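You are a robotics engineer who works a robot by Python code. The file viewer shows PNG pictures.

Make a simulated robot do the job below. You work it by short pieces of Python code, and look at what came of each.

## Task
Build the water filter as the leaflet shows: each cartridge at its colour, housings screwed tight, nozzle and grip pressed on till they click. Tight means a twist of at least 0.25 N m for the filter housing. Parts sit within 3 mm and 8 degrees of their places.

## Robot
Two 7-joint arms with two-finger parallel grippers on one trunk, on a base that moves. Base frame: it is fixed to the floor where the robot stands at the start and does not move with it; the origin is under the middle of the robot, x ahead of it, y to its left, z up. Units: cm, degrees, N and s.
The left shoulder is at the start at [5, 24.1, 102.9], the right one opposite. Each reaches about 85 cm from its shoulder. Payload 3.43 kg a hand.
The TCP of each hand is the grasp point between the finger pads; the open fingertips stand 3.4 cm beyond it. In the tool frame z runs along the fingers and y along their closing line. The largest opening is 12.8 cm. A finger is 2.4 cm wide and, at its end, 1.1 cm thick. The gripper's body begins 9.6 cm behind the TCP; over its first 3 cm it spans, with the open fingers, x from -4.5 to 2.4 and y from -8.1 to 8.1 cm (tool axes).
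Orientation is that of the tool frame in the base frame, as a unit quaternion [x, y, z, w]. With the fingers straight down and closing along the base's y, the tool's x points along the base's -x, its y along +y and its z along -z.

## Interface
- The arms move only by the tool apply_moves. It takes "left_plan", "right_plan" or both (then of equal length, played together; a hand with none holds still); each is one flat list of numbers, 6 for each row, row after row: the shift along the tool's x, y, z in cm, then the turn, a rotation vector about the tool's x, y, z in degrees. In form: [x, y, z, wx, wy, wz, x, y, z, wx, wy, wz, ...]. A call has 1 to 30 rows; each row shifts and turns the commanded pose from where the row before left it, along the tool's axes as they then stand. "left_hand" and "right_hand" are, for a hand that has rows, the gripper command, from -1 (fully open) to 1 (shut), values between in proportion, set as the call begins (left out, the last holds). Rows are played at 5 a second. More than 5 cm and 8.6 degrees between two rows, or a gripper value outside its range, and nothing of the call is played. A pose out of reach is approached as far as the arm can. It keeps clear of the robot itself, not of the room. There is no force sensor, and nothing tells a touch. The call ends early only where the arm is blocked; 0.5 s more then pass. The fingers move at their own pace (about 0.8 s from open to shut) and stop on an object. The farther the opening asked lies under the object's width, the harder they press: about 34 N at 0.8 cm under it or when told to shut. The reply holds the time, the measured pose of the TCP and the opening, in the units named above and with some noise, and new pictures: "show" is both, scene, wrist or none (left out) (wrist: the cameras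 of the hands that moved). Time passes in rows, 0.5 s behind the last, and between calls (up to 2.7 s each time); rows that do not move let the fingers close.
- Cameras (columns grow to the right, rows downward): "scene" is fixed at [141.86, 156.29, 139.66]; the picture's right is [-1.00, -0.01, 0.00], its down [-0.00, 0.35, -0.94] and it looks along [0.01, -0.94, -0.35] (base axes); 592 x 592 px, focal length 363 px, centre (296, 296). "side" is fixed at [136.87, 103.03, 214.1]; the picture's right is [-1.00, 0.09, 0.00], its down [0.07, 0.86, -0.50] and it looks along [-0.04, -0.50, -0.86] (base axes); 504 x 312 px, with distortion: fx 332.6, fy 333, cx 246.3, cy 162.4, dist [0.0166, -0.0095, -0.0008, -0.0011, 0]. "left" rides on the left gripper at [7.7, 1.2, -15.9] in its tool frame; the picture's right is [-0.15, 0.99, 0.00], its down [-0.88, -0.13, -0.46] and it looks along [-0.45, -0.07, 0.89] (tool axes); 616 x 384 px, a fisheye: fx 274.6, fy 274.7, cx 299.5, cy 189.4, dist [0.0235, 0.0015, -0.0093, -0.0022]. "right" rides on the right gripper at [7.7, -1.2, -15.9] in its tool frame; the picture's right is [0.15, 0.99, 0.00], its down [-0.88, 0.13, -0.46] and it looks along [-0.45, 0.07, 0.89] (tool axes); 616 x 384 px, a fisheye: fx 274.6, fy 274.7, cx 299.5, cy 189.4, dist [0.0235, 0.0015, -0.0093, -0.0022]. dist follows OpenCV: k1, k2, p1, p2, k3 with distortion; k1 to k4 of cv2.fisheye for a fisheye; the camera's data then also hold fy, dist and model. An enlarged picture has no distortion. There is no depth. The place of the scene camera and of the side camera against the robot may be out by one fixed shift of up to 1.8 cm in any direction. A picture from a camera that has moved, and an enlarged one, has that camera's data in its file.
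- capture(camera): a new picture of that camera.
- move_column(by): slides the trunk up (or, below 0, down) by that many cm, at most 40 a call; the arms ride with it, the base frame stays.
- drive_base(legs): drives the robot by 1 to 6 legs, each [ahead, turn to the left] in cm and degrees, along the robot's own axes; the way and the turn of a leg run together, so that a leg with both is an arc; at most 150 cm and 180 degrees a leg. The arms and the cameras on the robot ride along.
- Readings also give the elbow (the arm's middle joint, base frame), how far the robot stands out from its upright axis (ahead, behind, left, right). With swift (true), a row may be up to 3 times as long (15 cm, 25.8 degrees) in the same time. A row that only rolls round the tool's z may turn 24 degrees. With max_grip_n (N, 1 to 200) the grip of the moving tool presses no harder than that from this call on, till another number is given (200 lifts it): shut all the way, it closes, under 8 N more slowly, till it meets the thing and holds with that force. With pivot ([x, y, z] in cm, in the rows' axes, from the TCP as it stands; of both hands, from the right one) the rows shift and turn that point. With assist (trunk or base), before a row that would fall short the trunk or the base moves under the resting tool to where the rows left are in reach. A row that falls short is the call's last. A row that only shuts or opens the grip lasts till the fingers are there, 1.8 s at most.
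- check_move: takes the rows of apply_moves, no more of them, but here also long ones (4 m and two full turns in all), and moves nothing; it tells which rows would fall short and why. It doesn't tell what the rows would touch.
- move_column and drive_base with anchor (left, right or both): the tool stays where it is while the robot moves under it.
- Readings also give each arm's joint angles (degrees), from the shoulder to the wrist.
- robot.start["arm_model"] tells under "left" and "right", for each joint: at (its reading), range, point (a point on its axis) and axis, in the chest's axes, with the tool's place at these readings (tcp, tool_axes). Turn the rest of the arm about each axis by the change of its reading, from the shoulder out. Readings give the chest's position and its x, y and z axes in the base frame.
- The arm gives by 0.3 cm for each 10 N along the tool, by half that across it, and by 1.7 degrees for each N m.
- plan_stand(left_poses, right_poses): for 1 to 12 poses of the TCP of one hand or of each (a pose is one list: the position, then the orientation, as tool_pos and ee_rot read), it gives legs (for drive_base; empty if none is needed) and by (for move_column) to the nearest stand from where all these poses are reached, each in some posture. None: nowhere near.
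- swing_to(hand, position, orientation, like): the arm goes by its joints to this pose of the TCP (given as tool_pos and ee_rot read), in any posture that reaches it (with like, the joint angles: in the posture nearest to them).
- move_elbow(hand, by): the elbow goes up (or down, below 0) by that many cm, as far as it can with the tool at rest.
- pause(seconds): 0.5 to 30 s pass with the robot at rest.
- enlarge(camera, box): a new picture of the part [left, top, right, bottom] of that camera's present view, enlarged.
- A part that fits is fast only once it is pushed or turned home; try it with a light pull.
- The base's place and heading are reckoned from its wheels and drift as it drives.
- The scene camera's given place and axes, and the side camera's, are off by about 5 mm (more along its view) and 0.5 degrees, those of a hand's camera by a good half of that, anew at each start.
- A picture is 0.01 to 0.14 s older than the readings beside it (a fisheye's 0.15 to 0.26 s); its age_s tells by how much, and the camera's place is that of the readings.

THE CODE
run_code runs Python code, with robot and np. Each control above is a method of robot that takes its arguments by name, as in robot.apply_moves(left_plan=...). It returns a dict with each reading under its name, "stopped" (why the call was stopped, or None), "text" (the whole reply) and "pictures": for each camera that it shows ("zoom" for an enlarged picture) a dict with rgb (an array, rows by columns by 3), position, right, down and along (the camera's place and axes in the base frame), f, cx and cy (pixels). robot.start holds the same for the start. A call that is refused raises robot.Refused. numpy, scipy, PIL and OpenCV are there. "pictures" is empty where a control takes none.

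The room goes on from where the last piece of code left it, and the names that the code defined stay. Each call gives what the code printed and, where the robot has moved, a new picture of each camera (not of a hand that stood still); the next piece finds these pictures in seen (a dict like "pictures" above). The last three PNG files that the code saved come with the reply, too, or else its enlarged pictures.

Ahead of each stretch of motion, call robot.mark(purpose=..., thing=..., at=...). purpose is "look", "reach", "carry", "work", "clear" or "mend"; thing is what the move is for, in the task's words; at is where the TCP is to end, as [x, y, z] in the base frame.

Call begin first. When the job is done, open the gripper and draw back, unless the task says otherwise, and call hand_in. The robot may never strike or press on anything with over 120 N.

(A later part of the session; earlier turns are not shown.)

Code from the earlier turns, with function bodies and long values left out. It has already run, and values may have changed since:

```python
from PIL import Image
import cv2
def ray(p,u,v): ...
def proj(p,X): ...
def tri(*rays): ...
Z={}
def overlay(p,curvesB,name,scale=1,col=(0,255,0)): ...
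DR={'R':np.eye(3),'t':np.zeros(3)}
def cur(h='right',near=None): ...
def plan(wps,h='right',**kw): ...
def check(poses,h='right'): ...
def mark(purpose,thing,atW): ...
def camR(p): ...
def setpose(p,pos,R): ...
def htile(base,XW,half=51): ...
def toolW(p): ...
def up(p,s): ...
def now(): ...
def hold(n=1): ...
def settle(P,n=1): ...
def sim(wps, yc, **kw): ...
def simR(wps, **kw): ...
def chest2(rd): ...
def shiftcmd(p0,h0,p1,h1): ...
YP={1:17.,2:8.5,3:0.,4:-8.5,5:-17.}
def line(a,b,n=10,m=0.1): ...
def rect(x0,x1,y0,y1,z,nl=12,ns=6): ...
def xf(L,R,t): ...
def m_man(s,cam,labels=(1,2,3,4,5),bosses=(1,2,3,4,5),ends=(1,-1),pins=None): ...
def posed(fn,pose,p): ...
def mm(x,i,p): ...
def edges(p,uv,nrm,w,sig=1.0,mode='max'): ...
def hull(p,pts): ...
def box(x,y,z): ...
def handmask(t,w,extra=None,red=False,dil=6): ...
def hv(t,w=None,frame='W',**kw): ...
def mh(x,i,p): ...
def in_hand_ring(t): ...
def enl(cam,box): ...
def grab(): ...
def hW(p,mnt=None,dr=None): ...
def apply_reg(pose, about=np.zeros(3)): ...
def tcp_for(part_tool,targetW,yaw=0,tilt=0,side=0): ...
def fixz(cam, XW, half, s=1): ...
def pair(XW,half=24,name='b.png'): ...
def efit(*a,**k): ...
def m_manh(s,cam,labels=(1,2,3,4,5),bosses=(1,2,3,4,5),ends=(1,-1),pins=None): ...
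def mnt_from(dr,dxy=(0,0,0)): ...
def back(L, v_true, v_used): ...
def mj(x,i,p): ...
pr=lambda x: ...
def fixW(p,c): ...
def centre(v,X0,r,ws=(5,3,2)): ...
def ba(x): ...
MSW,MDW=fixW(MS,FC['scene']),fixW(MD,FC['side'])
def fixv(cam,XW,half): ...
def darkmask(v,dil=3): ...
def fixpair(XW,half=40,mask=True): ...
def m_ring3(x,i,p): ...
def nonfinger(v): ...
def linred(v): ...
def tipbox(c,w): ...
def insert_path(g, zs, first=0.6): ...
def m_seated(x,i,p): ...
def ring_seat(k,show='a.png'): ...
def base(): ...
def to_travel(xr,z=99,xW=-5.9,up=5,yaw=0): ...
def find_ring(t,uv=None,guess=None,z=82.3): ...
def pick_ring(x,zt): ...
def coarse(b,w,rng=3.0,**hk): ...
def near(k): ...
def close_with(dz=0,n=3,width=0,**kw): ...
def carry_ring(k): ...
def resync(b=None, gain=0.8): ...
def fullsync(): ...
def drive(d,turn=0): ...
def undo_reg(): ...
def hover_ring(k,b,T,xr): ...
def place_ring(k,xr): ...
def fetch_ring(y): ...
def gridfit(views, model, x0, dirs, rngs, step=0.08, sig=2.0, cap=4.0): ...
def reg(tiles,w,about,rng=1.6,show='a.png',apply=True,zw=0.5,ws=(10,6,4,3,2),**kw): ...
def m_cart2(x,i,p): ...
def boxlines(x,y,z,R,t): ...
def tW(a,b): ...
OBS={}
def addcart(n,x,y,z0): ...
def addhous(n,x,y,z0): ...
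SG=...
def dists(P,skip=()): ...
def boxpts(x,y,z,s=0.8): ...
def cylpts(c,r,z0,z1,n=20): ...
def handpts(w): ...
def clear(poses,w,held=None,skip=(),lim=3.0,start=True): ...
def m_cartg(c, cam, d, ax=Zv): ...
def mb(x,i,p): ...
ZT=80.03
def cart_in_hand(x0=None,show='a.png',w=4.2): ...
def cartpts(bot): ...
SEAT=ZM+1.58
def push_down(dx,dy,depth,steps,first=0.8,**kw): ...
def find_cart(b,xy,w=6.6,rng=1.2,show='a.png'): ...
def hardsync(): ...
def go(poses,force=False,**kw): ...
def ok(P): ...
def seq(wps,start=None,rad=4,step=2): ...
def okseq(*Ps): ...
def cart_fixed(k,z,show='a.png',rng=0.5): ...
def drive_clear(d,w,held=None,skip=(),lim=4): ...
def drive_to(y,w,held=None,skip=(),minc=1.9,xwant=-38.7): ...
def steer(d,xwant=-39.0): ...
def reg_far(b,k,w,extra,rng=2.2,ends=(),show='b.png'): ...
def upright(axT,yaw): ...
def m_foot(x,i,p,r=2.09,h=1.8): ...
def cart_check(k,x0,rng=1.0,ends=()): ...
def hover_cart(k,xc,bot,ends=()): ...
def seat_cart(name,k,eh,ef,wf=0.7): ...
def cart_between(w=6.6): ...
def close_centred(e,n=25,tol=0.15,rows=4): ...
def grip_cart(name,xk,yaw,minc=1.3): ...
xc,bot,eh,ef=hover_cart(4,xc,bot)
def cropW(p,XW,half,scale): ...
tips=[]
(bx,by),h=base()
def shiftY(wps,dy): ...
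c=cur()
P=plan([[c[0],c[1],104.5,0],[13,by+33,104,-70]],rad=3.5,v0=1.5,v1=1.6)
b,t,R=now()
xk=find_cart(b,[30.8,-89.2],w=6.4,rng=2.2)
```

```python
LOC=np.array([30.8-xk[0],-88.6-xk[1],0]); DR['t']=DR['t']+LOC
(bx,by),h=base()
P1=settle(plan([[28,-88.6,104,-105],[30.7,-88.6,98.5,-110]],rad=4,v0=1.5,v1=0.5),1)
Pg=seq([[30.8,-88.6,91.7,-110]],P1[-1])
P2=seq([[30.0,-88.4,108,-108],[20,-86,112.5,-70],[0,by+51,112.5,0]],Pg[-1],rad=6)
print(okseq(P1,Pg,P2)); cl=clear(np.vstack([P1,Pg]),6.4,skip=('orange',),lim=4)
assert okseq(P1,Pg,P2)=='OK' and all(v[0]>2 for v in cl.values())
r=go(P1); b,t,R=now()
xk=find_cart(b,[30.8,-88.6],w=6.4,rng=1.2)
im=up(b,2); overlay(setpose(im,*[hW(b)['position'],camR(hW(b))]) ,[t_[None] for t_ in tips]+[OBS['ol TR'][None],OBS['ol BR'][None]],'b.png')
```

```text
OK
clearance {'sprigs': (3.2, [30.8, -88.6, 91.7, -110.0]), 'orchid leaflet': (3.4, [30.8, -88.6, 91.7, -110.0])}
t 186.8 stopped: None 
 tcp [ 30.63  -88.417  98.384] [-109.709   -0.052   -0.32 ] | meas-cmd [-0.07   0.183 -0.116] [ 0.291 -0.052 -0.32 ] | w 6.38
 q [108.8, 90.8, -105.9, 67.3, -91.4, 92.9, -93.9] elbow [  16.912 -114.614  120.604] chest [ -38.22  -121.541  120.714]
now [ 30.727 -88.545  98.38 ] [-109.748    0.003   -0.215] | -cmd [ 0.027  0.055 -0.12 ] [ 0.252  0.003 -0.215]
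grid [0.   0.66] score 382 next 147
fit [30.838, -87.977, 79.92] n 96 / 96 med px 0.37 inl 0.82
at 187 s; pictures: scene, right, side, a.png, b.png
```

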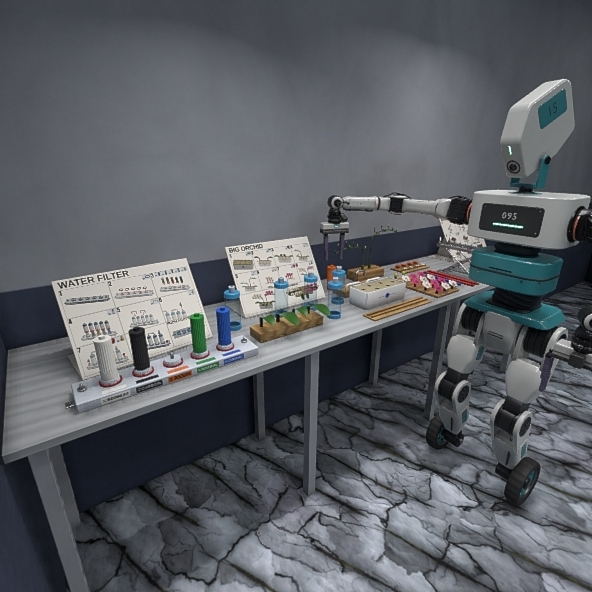

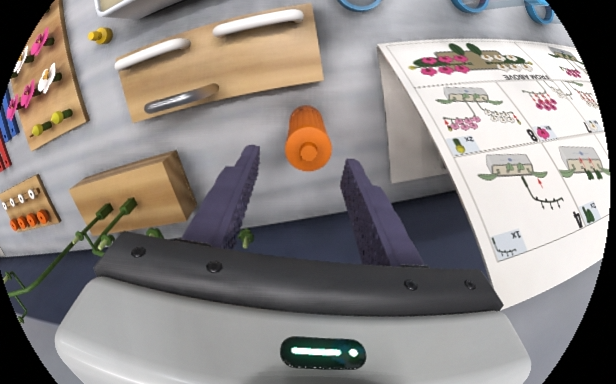

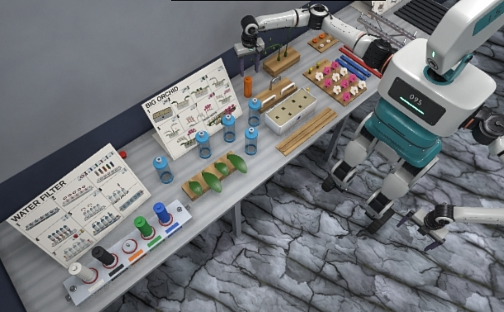

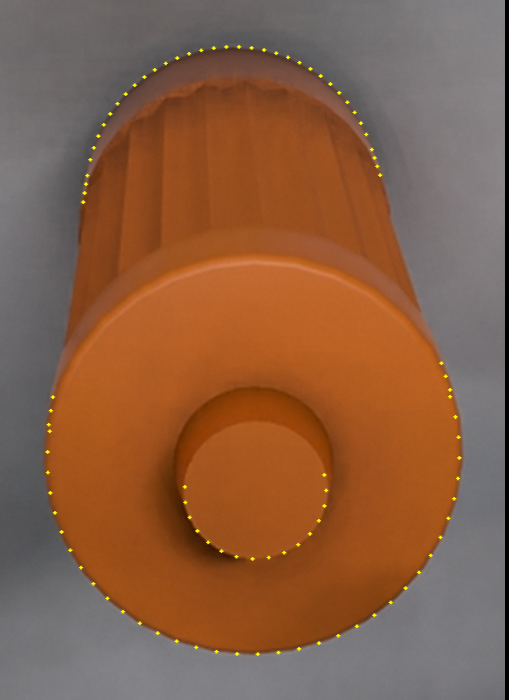

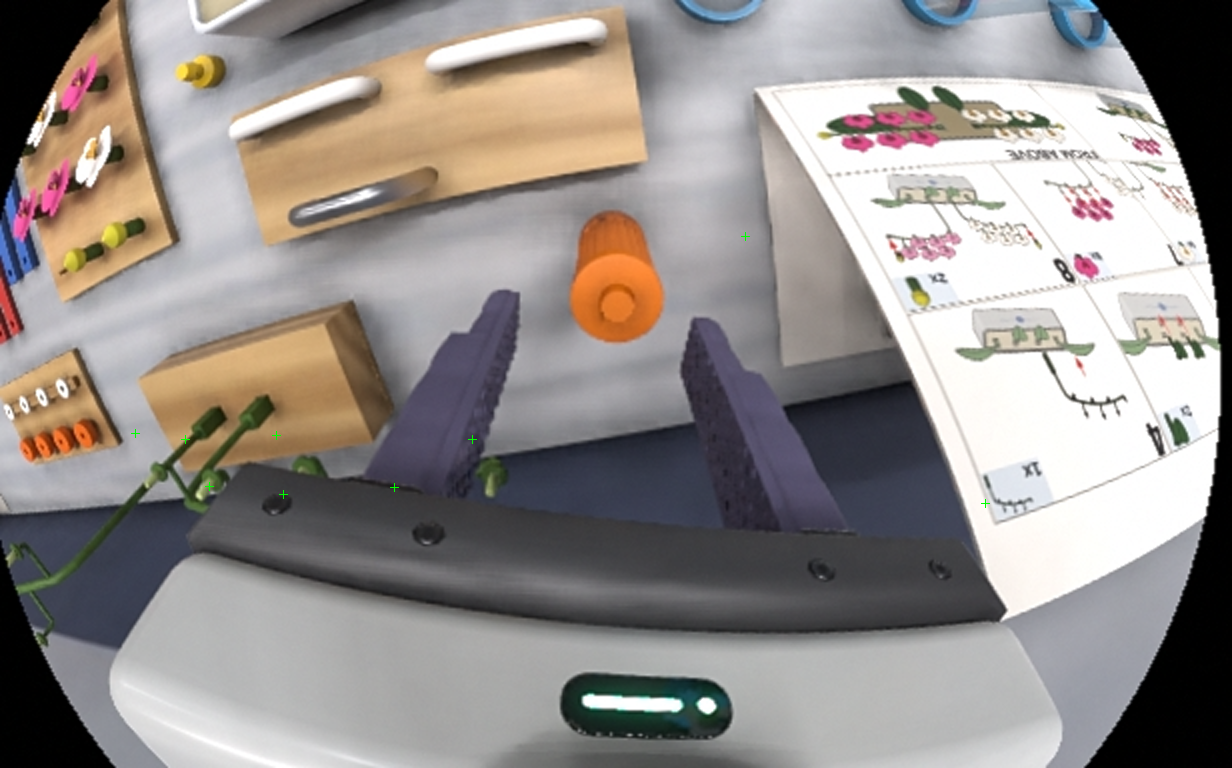

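```python
def up(p,s):
    q=dict(p); q['rgb']=cv2.resize(p['rgb'],None,fx=s,fy=s,interpolation=cv2.INTER_CUBIC)
    for k in ('f','cx','cy','fy'): 
        if k in p: q[k]=p[k]*s
    return q
d_=np.array([30.8-xk[0],-88.6-xk[1],0]); LOC=LOC+d_; DR['t']=DR['t']+d_
TUBEV=[hW(enl('right',bx_)) for bx_ in ([205,0,315,110],[105,0,215,110],[130,45,232,147],[60,0,150,90])]
xc,bot=grip_cart('orange',[30.8,-88.6],-110)
(bx,by),h=base()
P=plan([[30.0,-88.4,108.5,-108],[20,-86,112.5,-70],[0,by+51,112.5,0]],rad=6,v0=1.2,v1=1.6)
print(len(P),ok(P)); cl=clear(P,4.2,held=cartpts(bot),skip=('table',),lim=4);
```

```text
clearance {}
t 188.3 stopped: None 
 tcp [ 30.709 -88.307  91.554] [-109.709    0.041   -0.253] | meas-cmd [-0.091  0.293 -0.076] [ 0.291  0.041 -0.253] | w 6.38
 q [99.5, 88.4, -111.3, 64.7, -84.7, 79.7, -94.6] elbow [  16.978 -114.278  120.364] chest [ -38.252 -122.157  120.714]
grid [-0.06  0.02 -0.1 ] score 382 next 306
fit [-0.087, 0.029, 0.238] n 95 / 96 med px 0.44 inl 0.79
t 190.1 stopped: None 
 tcp [ 30.709 -88.307  91.534] [-109.709    0.041   -0.253] | meas-cmd [-0.091  0.293 -0.096] [ 0.291  0.041 -0.253] | w 4.08
 q [99.5, 88.4, -111.3, 64.7, -84.7, 79.6, -94.6] elbow [  16.978 -114.278  120.364] chest [ -38.246 -122.149  120.714]
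grid [-0.11  0.01  0.17] score 308 next 243
fit [-0.117, 0.004, 0.27, -0.002, -0.002] n 76 / 96 med px 0.38 inl 0.91
top [-0.117  0.004  0.27 ] bottom [-0.095  0.027 11.77 ] tilt deg [-0.109 -0.11 ]
19 OK
clearance {'tubeblock': (1.7, [30.7, -88.6, 94.1, -109.7]), 'orchid leaflet': (3.4, [30.8, -88.6, 91.6, -110.0]), 'sprigs': (3.2, [30.8, -88.6, 91.6, -110.0])}
at 190 s; pictures: scene, right, side, a.png
```

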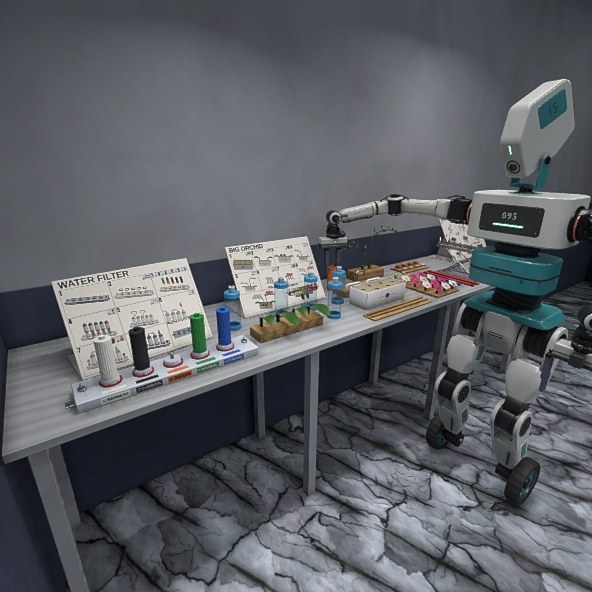

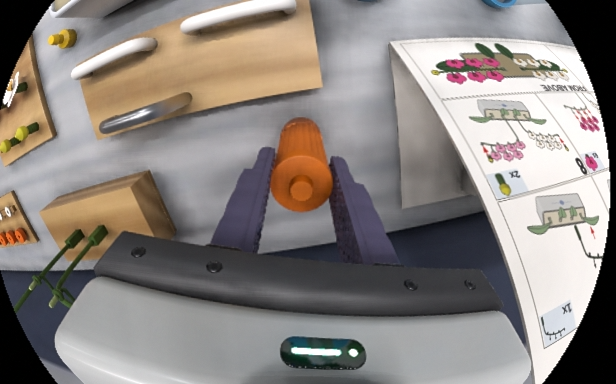

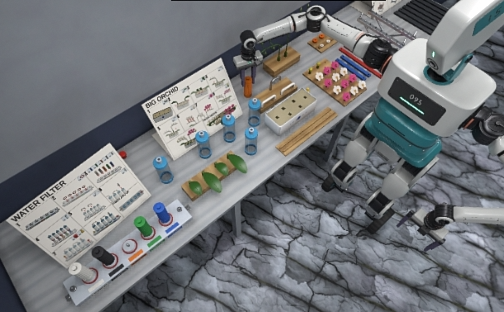

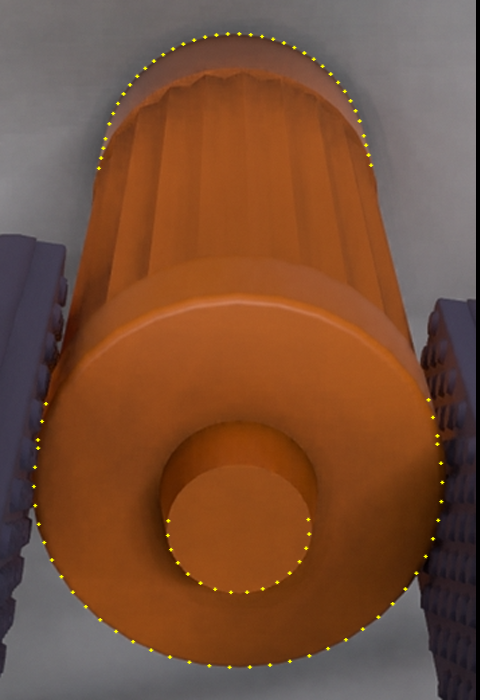

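```python
P=plan([[30.0,-88.4,108.5,-108],[20,-86,112.5,-70],[0,by+54,112.5,0]],rad=6,v0=1.2,v1=1.6)
mark('carry','orange cartridge',[0,0,SEAT+bot[2]]); r=go(P)
DR['t']=DR['t']-LOC
r=drive_to(-0.3,4.2,held=cartpts(bot))
b,t,R=now()
xc,bot=cart_in_hand(xc,show=None)
x=reg_far(b,3,4.2,[cylpts(bot[:2],2.15,xc[2]-0.9,bot[2])],ends=(),show='c.png')
assert np.abs(x[:2]).max()<1.8 and abs(x[5])<1.2
xc,bot,eh,ef=hover_cart(3,xc,bot)
```

```text
t 194.5 stopped: None 
 tcp [ -0.116 -68.126 112.304] [-0.18   0.034 -0.254] | meas-cmd [-0.116  0.023 -0.196] [-0.18   0.034 -0.254] | w 4.08
 q [108.8, 47.6, -93.3, 66.1, -82.8, 105.0, -161.0] elbow [  7.299 -95.911 128.084] chest [ -38.292 -122.176  120.894]
clearance {'c5': (3.9, [0.2, -13.8, 112.5, -0.0]), 'c4': (3.9, [0.2, -7.8, 112.5, -0.0])}
moved 68.5096723098279 heading 38.05488981748625 -> 38.777026779896644
t 198.5 stopped: None 
 tcp [ -0.583  -0.136 112.314] [ 0.544 -0.076 -0.216] | meas-cmd [-0.001  0.067 -0.186] [-0.178 -0.076 -0.216] | w 4.08
 q [108.9, 47.7, -93.2, 66.1, -82.8, 105.1, -160.9] elbow [  6.997 -28.116 128.184] chest [-38.19  -54.709 120.854]
(array([-38.19 , -54.709]), np.float64(0.6761321201995696))
now [ -0.495  -0.241 112.367] [ 0.595 -0.082 -0.284] | -cmd [ 0.044 -0.052  0.027] [-0.005 -0.019 -0.084]
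grid [-0.04  0.01  0.1 ] score 273 next 184
fit [-0.063, -0.004, 0.195, 0.002, -0.002] n 75 / 96 med px 0.32 inl 0.93
top [-0.063 -0.004  0.195] bottom [-0.082  0.022 11.695] tilt deg [ 0.095 -0.131]
grid [-0.17  0.25] score 419 next 229
fit [-0.182, 0.33, 82.759, 0.001, -0.0, 0.559] n 106 / 468 med px 0.21 inl 0.97
seen at [-0.182  0.33  84.359] rot [ 0.001 -0.     0.559]
DR [ 0.456 -2.163  0.104] -2.047168241341001
clearance {'pin3': (1.1, [-0.0, -0.1, 99.1, 0.0])}
t 200.1 stopped: None 
 tcp [-0.189  0.017 99.224] [-0.015 -0.076 -0.216] | meas-cmd [-0.149  0.08   0.079] [-0.015  0.019  0.086] | w 4.08
 q [95.1, 51.4, -95.1, 72.1, -86.8, 90.0, -159.3] elbow [  8.357 -28.68  122.784] chest [-38.545 -54.652 121.094]
now [-0.235  0.045 99.267] [-0.074 -0.089 -0.289] | -cmd [-0.195  0.107  0.121] [-0.074  0.005  0.013]
grid [ 0.03  0.01 -0.04] score 275 next 195
fit [-0.105, 0.004, 0.253, -0.001, -0.001] n 76 / 96 med px 0.31 inl 0.91
top [-0.105  0.004  0.253] bottom [-0.093  0.02  11.753] tilt deg [-0.061 -0.08 ]
grid [-0.02 -0.09] score 260 next 201
fit [0.0, -0.055, 83.055, 0.001, 0.0, -0.116] n 71 / 324 med px 0.20 inl 0.99
seen at [ 0.    -0.055 84.655] rot [ 0.001  0.    -0.116]
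DR [ 0.46  -2.107  0.049] -1.9311009899594496
bottom - pin top (hand) [-0.001  0.067  0.887] axis tilt [-0.209  0.15 ]
fit [0.054, 0.138, 87.407] n 92 / 92 med px 0.12 inl 0.93
bottom - pin top (fixed) [0.054 0.138 0.957]
at 200 s; pictures: scene, right, left, side, c.png, b.png, a.png
```

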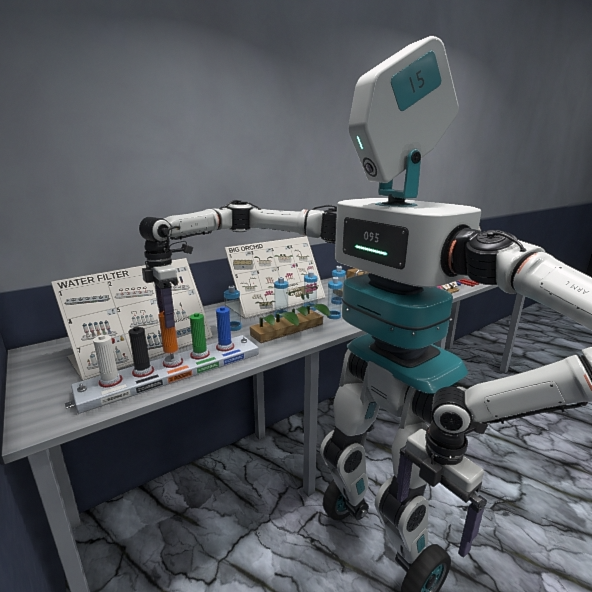

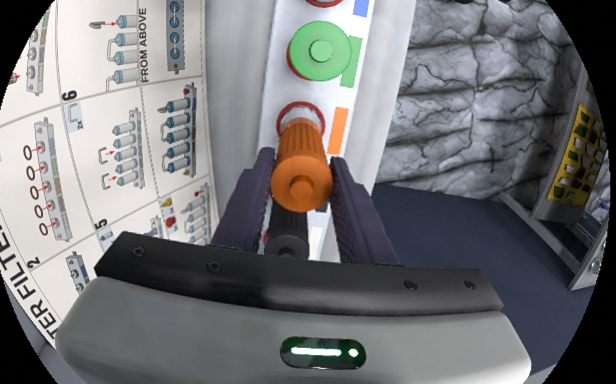

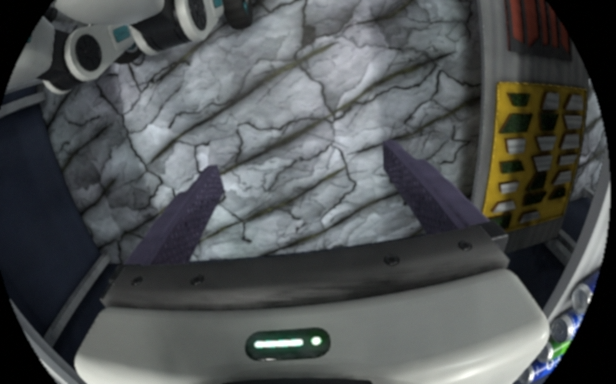

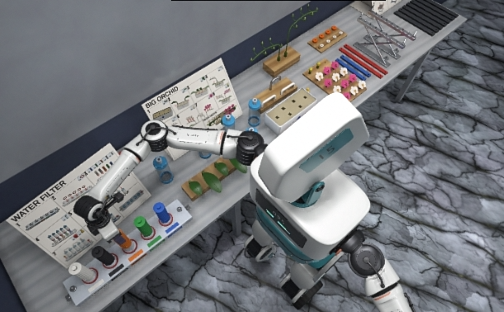

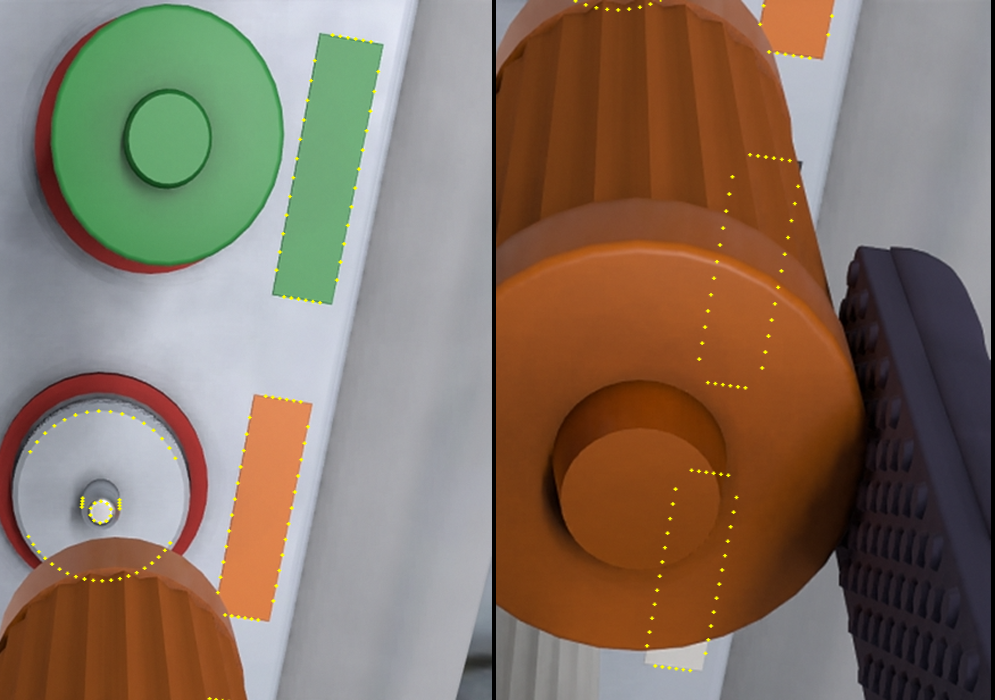

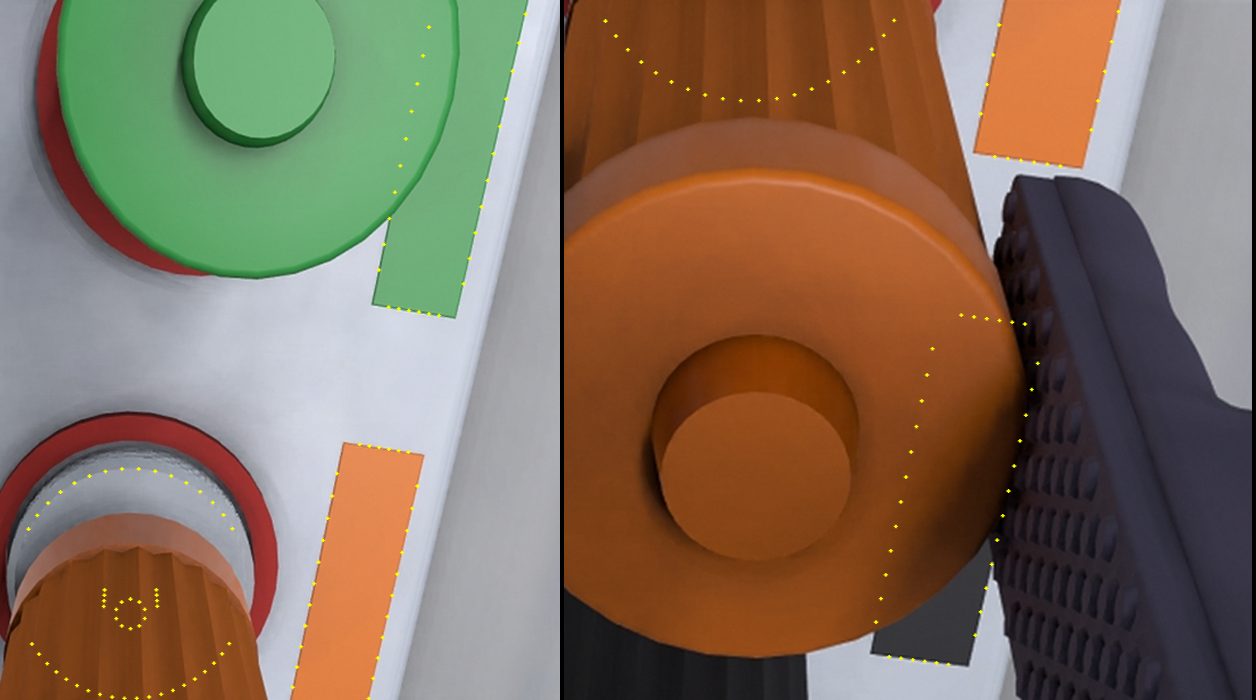

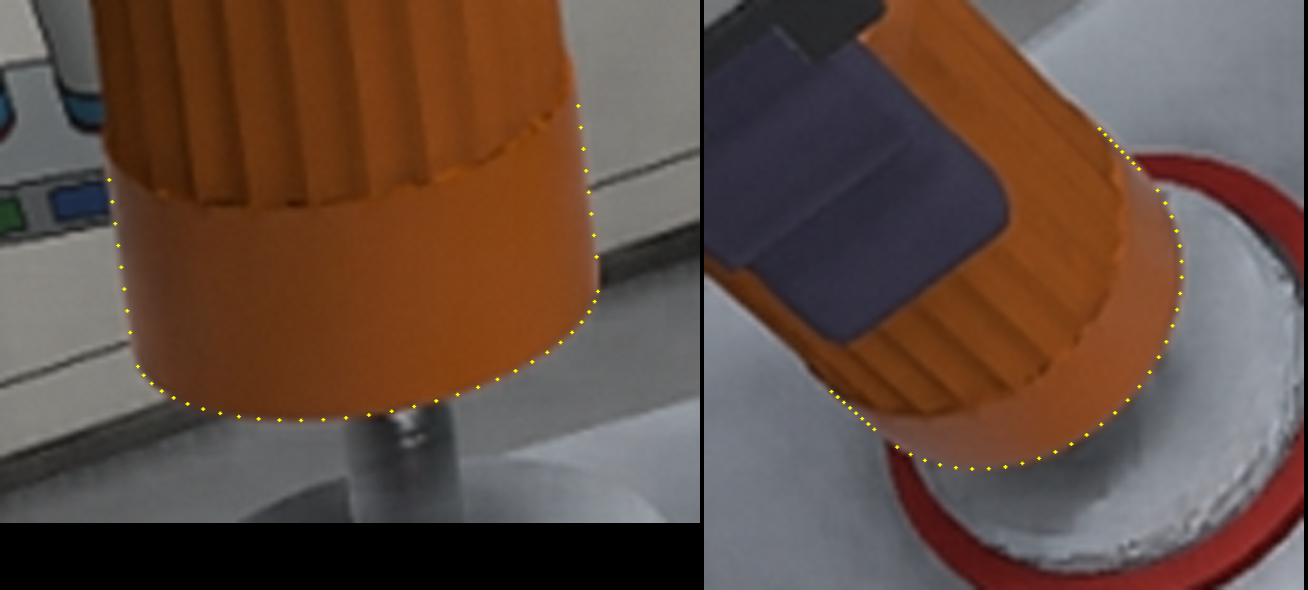

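```python
import inspect
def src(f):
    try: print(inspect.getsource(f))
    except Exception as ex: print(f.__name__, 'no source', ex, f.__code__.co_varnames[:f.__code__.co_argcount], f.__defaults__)
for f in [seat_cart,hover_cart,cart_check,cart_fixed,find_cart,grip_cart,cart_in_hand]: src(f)
print(cur(),eh,ef)
```

```text
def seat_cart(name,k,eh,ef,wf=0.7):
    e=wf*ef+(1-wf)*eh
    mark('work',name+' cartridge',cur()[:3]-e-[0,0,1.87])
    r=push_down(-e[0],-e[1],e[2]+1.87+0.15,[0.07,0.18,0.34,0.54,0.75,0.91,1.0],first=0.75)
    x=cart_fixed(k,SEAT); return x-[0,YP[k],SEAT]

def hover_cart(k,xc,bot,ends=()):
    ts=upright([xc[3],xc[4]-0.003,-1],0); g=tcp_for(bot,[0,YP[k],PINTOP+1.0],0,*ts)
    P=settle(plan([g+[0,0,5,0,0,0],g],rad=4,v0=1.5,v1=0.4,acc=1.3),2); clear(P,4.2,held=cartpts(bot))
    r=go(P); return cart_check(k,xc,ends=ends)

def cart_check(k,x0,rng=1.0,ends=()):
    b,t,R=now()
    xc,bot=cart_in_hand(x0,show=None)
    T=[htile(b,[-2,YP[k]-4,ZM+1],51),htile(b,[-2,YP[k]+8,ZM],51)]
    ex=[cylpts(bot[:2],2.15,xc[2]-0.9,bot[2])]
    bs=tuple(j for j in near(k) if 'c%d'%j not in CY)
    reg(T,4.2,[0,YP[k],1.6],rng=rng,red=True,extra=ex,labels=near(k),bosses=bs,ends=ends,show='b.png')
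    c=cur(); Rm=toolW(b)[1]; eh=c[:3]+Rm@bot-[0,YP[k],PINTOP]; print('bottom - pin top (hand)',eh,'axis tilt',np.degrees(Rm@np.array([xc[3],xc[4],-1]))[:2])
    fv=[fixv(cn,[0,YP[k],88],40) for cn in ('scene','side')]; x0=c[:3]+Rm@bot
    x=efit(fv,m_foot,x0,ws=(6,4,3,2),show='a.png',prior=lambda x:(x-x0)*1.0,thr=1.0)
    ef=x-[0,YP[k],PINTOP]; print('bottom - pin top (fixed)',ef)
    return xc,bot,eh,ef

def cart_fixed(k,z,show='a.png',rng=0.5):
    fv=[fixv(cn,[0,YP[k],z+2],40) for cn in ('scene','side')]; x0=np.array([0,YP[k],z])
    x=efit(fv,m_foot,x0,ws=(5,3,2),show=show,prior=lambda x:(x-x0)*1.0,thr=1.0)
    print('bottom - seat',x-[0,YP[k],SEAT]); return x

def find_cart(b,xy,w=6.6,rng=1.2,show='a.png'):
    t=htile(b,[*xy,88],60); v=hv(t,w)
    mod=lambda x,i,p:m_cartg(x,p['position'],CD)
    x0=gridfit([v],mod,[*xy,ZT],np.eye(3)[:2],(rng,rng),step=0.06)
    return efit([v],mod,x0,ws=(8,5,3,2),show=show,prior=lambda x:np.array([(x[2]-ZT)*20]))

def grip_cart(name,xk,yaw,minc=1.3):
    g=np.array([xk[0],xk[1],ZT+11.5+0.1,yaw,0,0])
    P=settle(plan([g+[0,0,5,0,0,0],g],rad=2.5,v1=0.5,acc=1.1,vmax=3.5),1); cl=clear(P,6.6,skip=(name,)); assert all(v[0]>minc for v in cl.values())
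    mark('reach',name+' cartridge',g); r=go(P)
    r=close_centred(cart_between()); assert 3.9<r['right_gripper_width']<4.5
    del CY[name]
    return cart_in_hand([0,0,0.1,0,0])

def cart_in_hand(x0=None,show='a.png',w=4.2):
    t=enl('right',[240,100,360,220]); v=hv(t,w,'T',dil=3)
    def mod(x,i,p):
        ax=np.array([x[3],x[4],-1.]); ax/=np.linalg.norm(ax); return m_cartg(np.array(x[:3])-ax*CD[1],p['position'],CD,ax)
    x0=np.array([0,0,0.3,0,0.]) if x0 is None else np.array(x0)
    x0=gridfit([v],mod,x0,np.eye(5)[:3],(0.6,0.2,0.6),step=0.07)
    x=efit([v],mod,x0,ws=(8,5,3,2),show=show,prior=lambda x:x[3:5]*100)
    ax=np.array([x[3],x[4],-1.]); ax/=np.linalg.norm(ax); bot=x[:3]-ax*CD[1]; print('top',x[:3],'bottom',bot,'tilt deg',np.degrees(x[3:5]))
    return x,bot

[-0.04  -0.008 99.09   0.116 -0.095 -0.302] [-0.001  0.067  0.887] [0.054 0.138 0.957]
at 200 s; pictures: none, as the robot has not moved
```

```python
e=seat_cart('orange',3,eh,ef); print(e)
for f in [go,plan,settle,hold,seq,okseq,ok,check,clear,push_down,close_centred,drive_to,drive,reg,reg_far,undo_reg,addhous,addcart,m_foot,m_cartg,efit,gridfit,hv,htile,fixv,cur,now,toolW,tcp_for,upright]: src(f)
```

```text
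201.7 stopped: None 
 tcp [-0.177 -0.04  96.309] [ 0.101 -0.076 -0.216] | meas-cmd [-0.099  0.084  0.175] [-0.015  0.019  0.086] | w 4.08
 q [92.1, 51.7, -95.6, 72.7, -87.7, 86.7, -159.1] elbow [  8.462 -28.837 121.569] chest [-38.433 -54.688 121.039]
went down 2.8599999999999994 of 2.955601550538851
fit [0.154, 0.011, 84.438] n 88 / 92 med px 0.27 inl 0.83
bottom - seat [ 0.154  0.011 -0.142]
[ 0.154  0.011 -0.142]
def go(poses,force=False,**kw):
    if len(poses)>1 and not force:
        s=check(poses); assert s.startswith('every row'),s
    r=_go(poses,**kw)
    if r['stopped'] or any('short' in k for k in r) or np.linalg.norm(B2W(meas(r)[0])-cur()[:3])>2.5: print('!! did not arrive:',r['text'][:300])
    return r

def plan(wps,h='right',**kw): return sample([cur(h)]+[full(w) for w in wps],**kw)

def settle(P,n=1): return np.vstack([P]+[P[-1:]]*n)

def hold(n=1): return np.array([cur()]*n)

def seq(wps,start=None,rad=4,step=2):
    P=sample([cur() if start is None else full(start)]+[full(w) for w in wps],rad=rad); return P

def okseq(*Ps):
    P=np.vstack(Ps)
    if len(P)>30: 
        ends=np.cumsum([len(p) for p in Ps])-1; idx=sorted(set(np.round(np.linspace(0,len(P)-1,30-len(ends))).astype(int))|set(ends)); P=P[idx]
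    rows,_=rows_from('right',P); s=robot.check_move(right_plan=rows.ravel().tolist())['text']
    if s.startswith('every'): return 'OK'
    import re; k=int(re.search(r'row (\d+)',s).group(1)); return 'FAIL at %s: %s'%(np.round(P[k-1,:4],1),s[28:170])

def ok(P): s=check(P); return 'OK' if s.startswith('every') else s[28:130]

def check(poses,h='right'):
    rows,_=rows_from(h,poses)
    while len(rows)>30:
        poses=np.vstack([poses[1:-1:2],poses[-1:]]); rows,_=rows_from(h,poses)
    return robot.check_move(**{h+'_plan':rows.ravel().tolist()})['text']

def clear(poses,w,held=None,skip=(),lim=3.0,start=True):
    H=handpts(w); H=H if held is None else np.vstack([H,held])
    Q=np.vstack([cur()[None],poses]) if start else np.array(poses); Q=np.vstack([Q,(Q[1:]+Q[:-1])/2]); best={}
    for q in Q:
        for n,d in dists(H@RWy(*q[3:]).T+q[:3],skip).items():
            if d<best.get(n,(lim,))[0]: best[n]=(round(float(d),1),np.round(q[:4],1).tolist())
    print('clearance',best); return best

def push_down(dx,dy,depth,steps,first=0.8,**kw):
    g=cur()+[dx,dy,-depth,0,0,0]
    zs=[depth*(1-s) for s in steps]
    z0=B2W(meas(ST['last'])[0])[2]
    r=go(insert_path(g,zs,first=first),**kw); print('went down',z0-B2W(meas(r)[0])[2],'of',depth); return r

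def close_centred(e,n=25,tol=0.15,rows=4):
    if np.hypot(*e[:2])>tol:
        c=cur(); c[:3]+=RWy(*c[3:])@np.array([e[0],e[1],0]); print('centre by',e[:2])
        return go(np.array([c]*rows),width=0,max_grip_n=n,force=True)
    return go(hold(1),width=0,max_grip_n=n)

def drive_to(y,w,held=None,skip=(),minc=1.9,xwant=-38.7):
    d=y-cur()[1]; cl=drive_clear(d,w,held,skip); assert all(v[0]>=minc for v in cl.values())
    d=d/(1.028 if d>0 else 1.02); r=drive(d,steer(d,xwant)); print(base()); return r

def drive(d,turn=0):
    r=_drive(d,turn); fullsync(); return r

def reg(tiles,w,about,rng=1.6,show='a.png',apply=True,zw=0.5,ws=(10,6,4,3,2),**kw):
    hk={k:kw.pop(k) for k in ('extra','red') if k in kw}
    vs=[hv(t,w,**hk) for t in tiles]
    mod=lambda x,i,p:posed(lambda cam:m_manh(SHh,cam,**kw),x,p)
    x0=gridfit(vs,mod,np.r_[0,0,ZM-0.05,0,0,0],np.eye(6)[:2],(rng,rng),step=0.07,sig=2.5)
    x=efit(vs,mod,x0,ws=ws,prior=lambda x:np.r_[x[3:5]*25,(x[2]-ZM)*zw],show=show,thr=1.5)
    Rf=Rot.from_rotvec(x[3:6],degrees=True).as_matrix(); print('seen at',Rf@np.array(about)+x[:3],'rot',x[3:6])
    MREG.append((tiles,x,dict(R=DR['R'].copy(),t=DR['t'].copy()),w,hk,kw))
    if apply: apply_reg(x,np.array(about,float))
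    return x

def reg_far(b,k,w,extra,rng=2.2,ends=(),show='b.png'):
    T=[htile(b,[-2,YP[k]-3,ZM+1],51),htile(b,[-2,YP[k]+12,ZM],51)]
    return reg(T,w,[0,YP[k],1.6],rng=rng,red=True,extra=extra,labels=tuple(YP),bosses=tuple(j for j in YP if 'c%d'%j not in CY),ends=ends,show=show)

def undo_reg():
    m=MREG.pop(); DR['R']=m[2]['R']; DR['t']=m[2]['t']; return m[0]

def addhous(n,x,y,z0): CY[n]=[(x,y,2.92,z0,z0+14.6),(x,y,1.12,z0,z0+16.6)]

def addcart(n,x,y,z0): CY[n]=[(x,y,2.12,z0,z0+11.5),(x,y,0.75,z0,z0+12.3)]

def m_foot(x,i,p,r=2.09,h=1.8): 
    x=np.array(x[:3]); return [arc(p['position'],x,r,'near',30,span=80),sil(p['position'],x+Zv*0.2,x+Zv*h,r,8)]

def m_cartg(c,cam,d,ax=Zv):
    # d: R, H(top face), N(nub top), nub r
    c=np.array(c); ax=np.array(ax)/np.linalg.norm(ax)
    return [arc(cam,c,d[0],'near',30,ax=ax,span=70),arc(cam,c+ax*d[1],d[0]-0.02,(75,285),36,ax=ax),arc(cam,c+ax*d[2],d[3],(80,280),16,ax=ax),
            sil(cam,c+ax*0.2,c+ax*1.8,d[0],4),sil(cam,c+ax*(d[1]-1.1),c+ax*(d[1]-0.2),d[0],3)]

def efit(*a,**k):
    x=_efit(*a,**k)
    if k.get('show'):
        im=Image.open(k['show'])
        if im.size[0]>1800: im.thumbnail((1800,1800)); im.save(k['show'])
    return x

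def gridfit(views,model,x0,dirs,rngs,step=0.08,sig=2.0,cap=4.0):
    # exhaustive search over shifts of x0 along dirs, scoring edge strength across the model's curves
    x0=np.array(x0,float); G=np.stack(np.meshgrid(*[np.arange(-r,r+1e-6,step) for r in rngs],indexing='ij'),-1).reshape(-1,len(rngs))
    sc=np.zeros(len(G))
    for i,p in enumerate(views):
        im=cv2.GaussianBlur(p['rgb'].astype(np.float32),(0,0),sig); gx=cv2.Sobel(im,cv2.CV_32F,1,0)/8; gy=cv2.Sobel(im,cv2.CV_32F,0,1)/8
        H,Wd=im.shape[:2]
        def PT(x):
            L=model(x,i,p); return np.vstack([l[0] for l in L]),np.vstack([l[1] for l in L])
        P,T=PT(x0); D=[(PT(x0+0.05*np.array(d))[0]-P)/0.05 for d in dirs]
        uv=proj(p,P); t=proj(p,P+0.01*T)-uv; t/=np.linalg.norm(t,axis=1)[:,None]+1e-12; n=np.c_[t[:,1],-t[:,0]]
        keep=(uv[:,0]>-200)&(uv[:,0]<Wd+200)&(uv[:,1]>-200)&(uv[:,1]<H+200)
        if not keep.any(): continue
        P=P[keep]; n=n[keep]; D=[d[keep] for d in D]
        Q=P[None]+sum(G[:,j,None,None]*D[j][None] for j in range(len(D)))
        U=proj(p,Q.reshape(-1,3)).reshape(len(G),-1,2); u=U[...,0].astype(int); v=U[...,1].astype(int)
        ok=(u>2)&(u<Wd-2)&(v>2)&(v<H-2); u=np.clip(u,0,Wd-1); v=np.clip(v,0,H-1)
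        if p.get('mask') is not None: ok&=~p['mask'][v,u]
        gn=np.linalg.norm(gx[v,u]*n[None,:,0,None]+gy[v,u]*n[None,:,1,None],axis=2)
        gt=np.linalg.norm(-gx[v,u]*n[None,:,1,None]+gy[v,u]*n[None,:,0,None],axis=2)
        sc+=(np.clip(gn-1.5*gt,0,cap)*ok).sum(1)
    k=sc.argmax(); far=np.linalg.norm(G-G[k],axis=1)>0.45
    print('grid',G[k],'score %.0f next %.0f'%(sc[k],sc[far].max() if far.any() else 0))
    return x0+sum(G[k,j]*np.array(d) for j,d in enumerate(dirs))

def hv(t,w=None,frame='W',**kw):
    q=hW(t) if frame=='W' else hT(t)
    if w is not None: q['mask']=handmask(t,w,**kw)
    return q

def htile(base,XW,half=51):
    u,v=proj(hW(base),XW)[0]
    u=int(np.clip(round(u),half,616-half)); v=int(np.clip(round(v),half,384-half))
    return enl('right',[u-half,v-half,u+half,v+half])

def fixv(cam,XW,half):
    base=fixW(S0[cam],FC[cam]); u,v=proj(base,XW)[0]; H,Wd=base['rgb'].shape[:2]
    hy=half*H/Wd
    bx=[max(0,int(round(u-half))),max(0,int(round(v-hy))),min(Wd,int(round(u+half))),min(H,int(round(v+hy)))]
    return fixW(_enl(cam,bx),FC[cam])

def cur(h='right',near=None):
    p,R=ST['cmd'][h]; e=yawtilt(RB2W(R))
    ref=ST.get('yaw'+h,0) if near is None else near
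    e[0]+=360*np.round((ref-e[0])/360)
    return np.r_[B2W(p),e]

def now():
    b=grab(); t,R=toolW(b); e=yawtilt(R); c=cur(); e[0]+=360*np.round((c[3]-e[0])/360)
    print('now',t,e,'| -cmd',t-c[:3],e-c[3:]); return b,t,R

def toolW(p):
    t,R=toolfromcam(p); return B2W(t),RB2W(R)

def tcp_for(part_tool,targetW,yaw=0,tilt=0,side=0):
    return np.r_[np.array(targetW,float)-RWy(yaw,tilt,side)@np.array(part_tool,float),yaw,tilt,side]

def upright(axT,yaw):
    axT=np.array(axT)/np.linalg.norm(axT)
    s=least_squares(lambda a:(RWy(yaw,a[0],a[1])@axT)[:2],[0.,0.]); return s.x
at 202 s; pictures: scene, right, side, a.png
```

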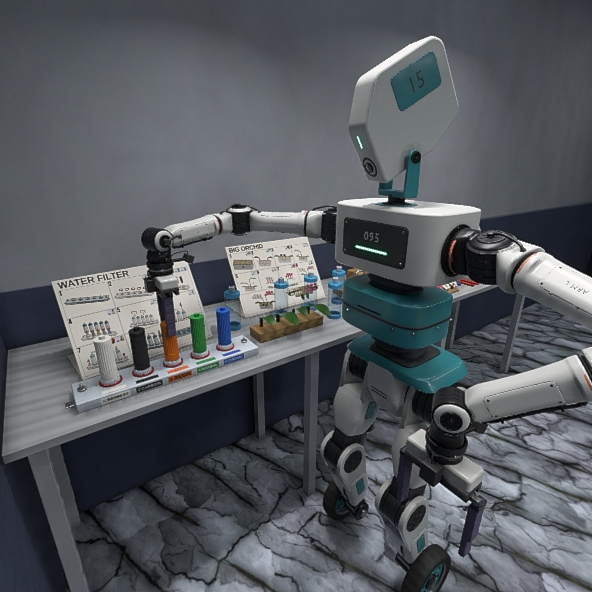

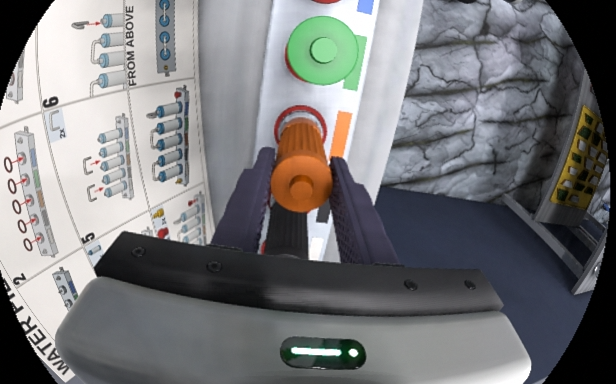

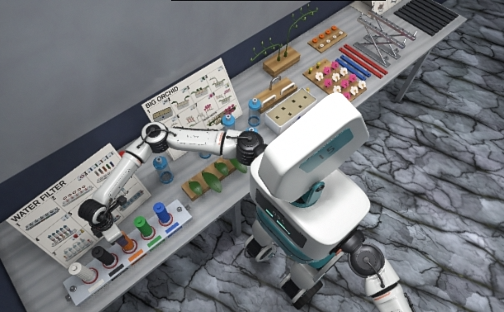

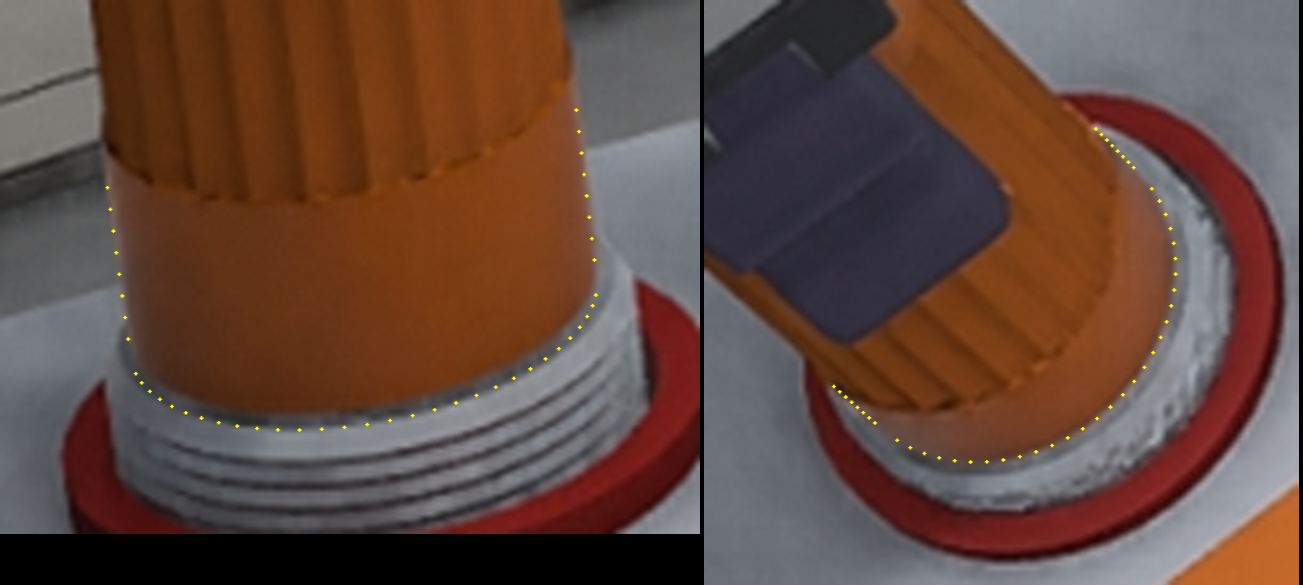

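```python
ims=[]
for k in (1,3,4):
    p=fixv('scene',[0,YP[k],85],40); u,v=proj(p,[0,YP[k],84.8])[0]; u=int(u); v=int(v)
    ims.append(p['rgb'][max(0,v-110):v+110,u-110:u+110])
im=np.hstack(ims); Image.fromarray(cv2.resize(im,None,fx=2.6,fy=2.6,interpolation=cv2.INTER_CUBIC)).save('a.png')
xc,bot=cart_in_hand(show='b.png'); b,t,R=now(); print(t+R@bot, t+R@xc[:3])
```

```text
grid [-0.11  0.01 -0.04] score 285 next 251
fit [-0.118, 0.007, 0.274, -0.002, -0.002] n 75 / 96 med px 0.25 inl 0.93
top [-0.118  0.007  0.274] bottom [-0.09   0.03  11.774] tilt deg [-0.139 -0.117]
now [-0.124 -0.151 96.443] [ 0.048 -0.03  -0.125] | -cmd [-0.046 -0.026  0.308] [-0.068  0.065  0.178]
[-0.129 -0.067 84.669] [-0.13  -0.033 96.168]
at 202 s; pictures: a.png, b.png
```

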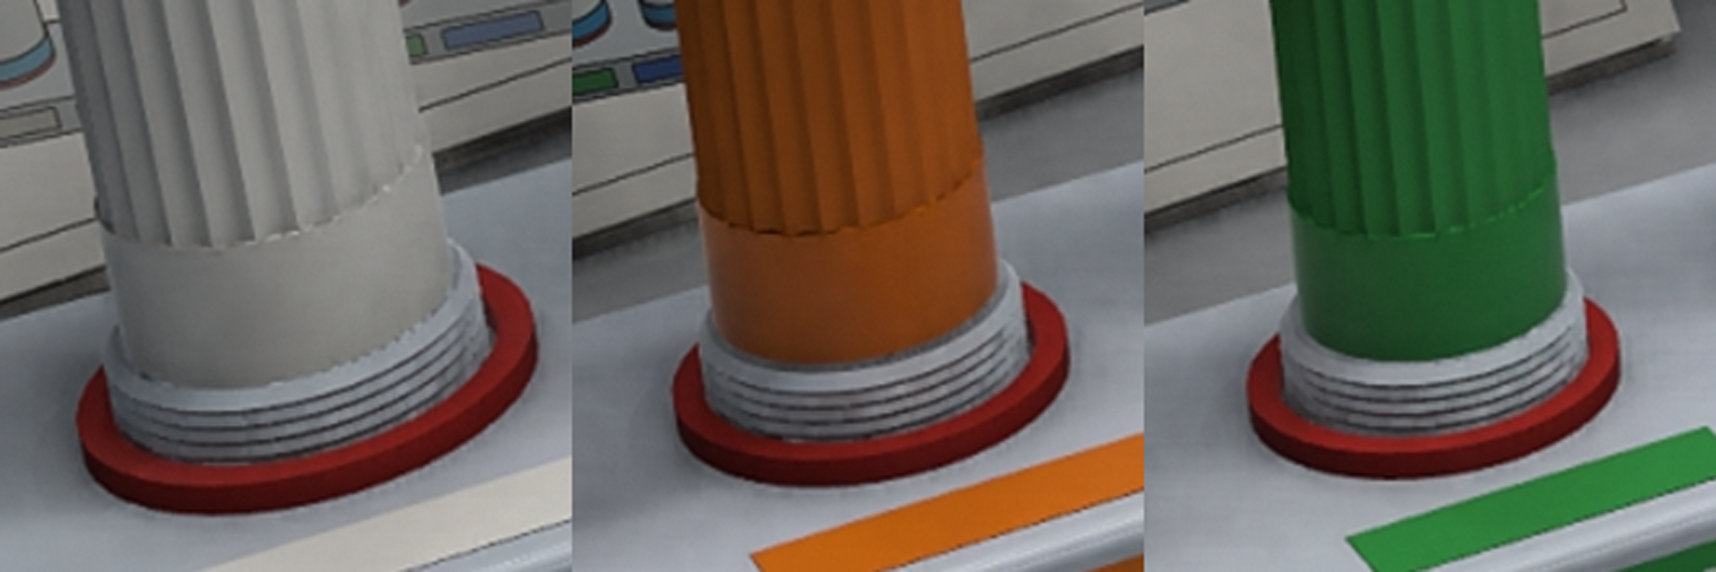

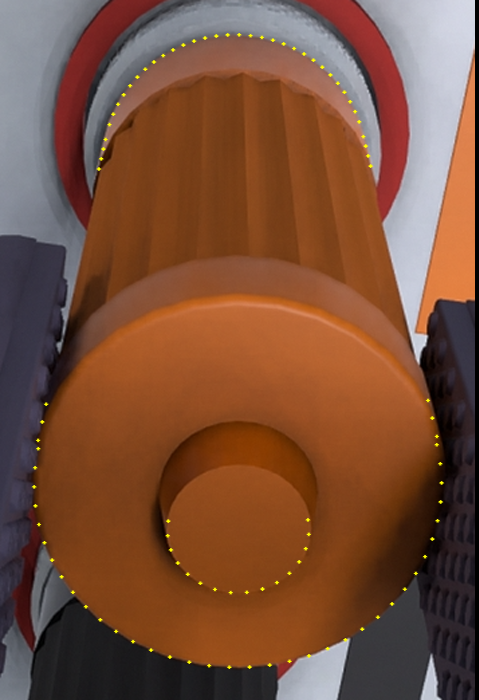

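```python
mark('work','orange cartridge',cur()[:3]-[0,0,0.25])
r=go(np.array([cur()+[0.04,0.02,-0.25,0,0,0]]))
ims=[]
for k in (1,3,4):
    p=fixv('scene',[0,YP[k],85],40); u,v=proj(p,[0,YP[k],84.8])[0]; u=int(u); v=int(v)
    ims.append(p['rgb'][max(0,v-110):v+110,u-110:u+110])
im=np.hstack(ims); Image.fromarray(cv2.resize(im,None,fx=2.6,fy=2.6,interpolation=cv2.INTER_CUBIC)).save('b.png')
x=cart_fixed(3,SEAT,show=None)
```

```text
t 202.1 stopped: None 
 tcp [-0.191 -0.042 96.309] [ 0.102  0.07  -0.146] | meas-cmd [-0.153  0.063  0.425] [-0.014  0.165  0.156] | w 4.08
 q [92.0, 51.7, -95.6, 72.5, -87.8, 86.6, -159.1] elbow [  8.462 -28.837 121.569] chest [-38.587 -54.77  121.149]
fit [0.035, 0.047, 84.565] n 92 / 92 med px 0.31 inl 0.78
bottom - seat [ 0.035  0.047 -0.015]
at 202 s; pictures: scene, side, b.png
```

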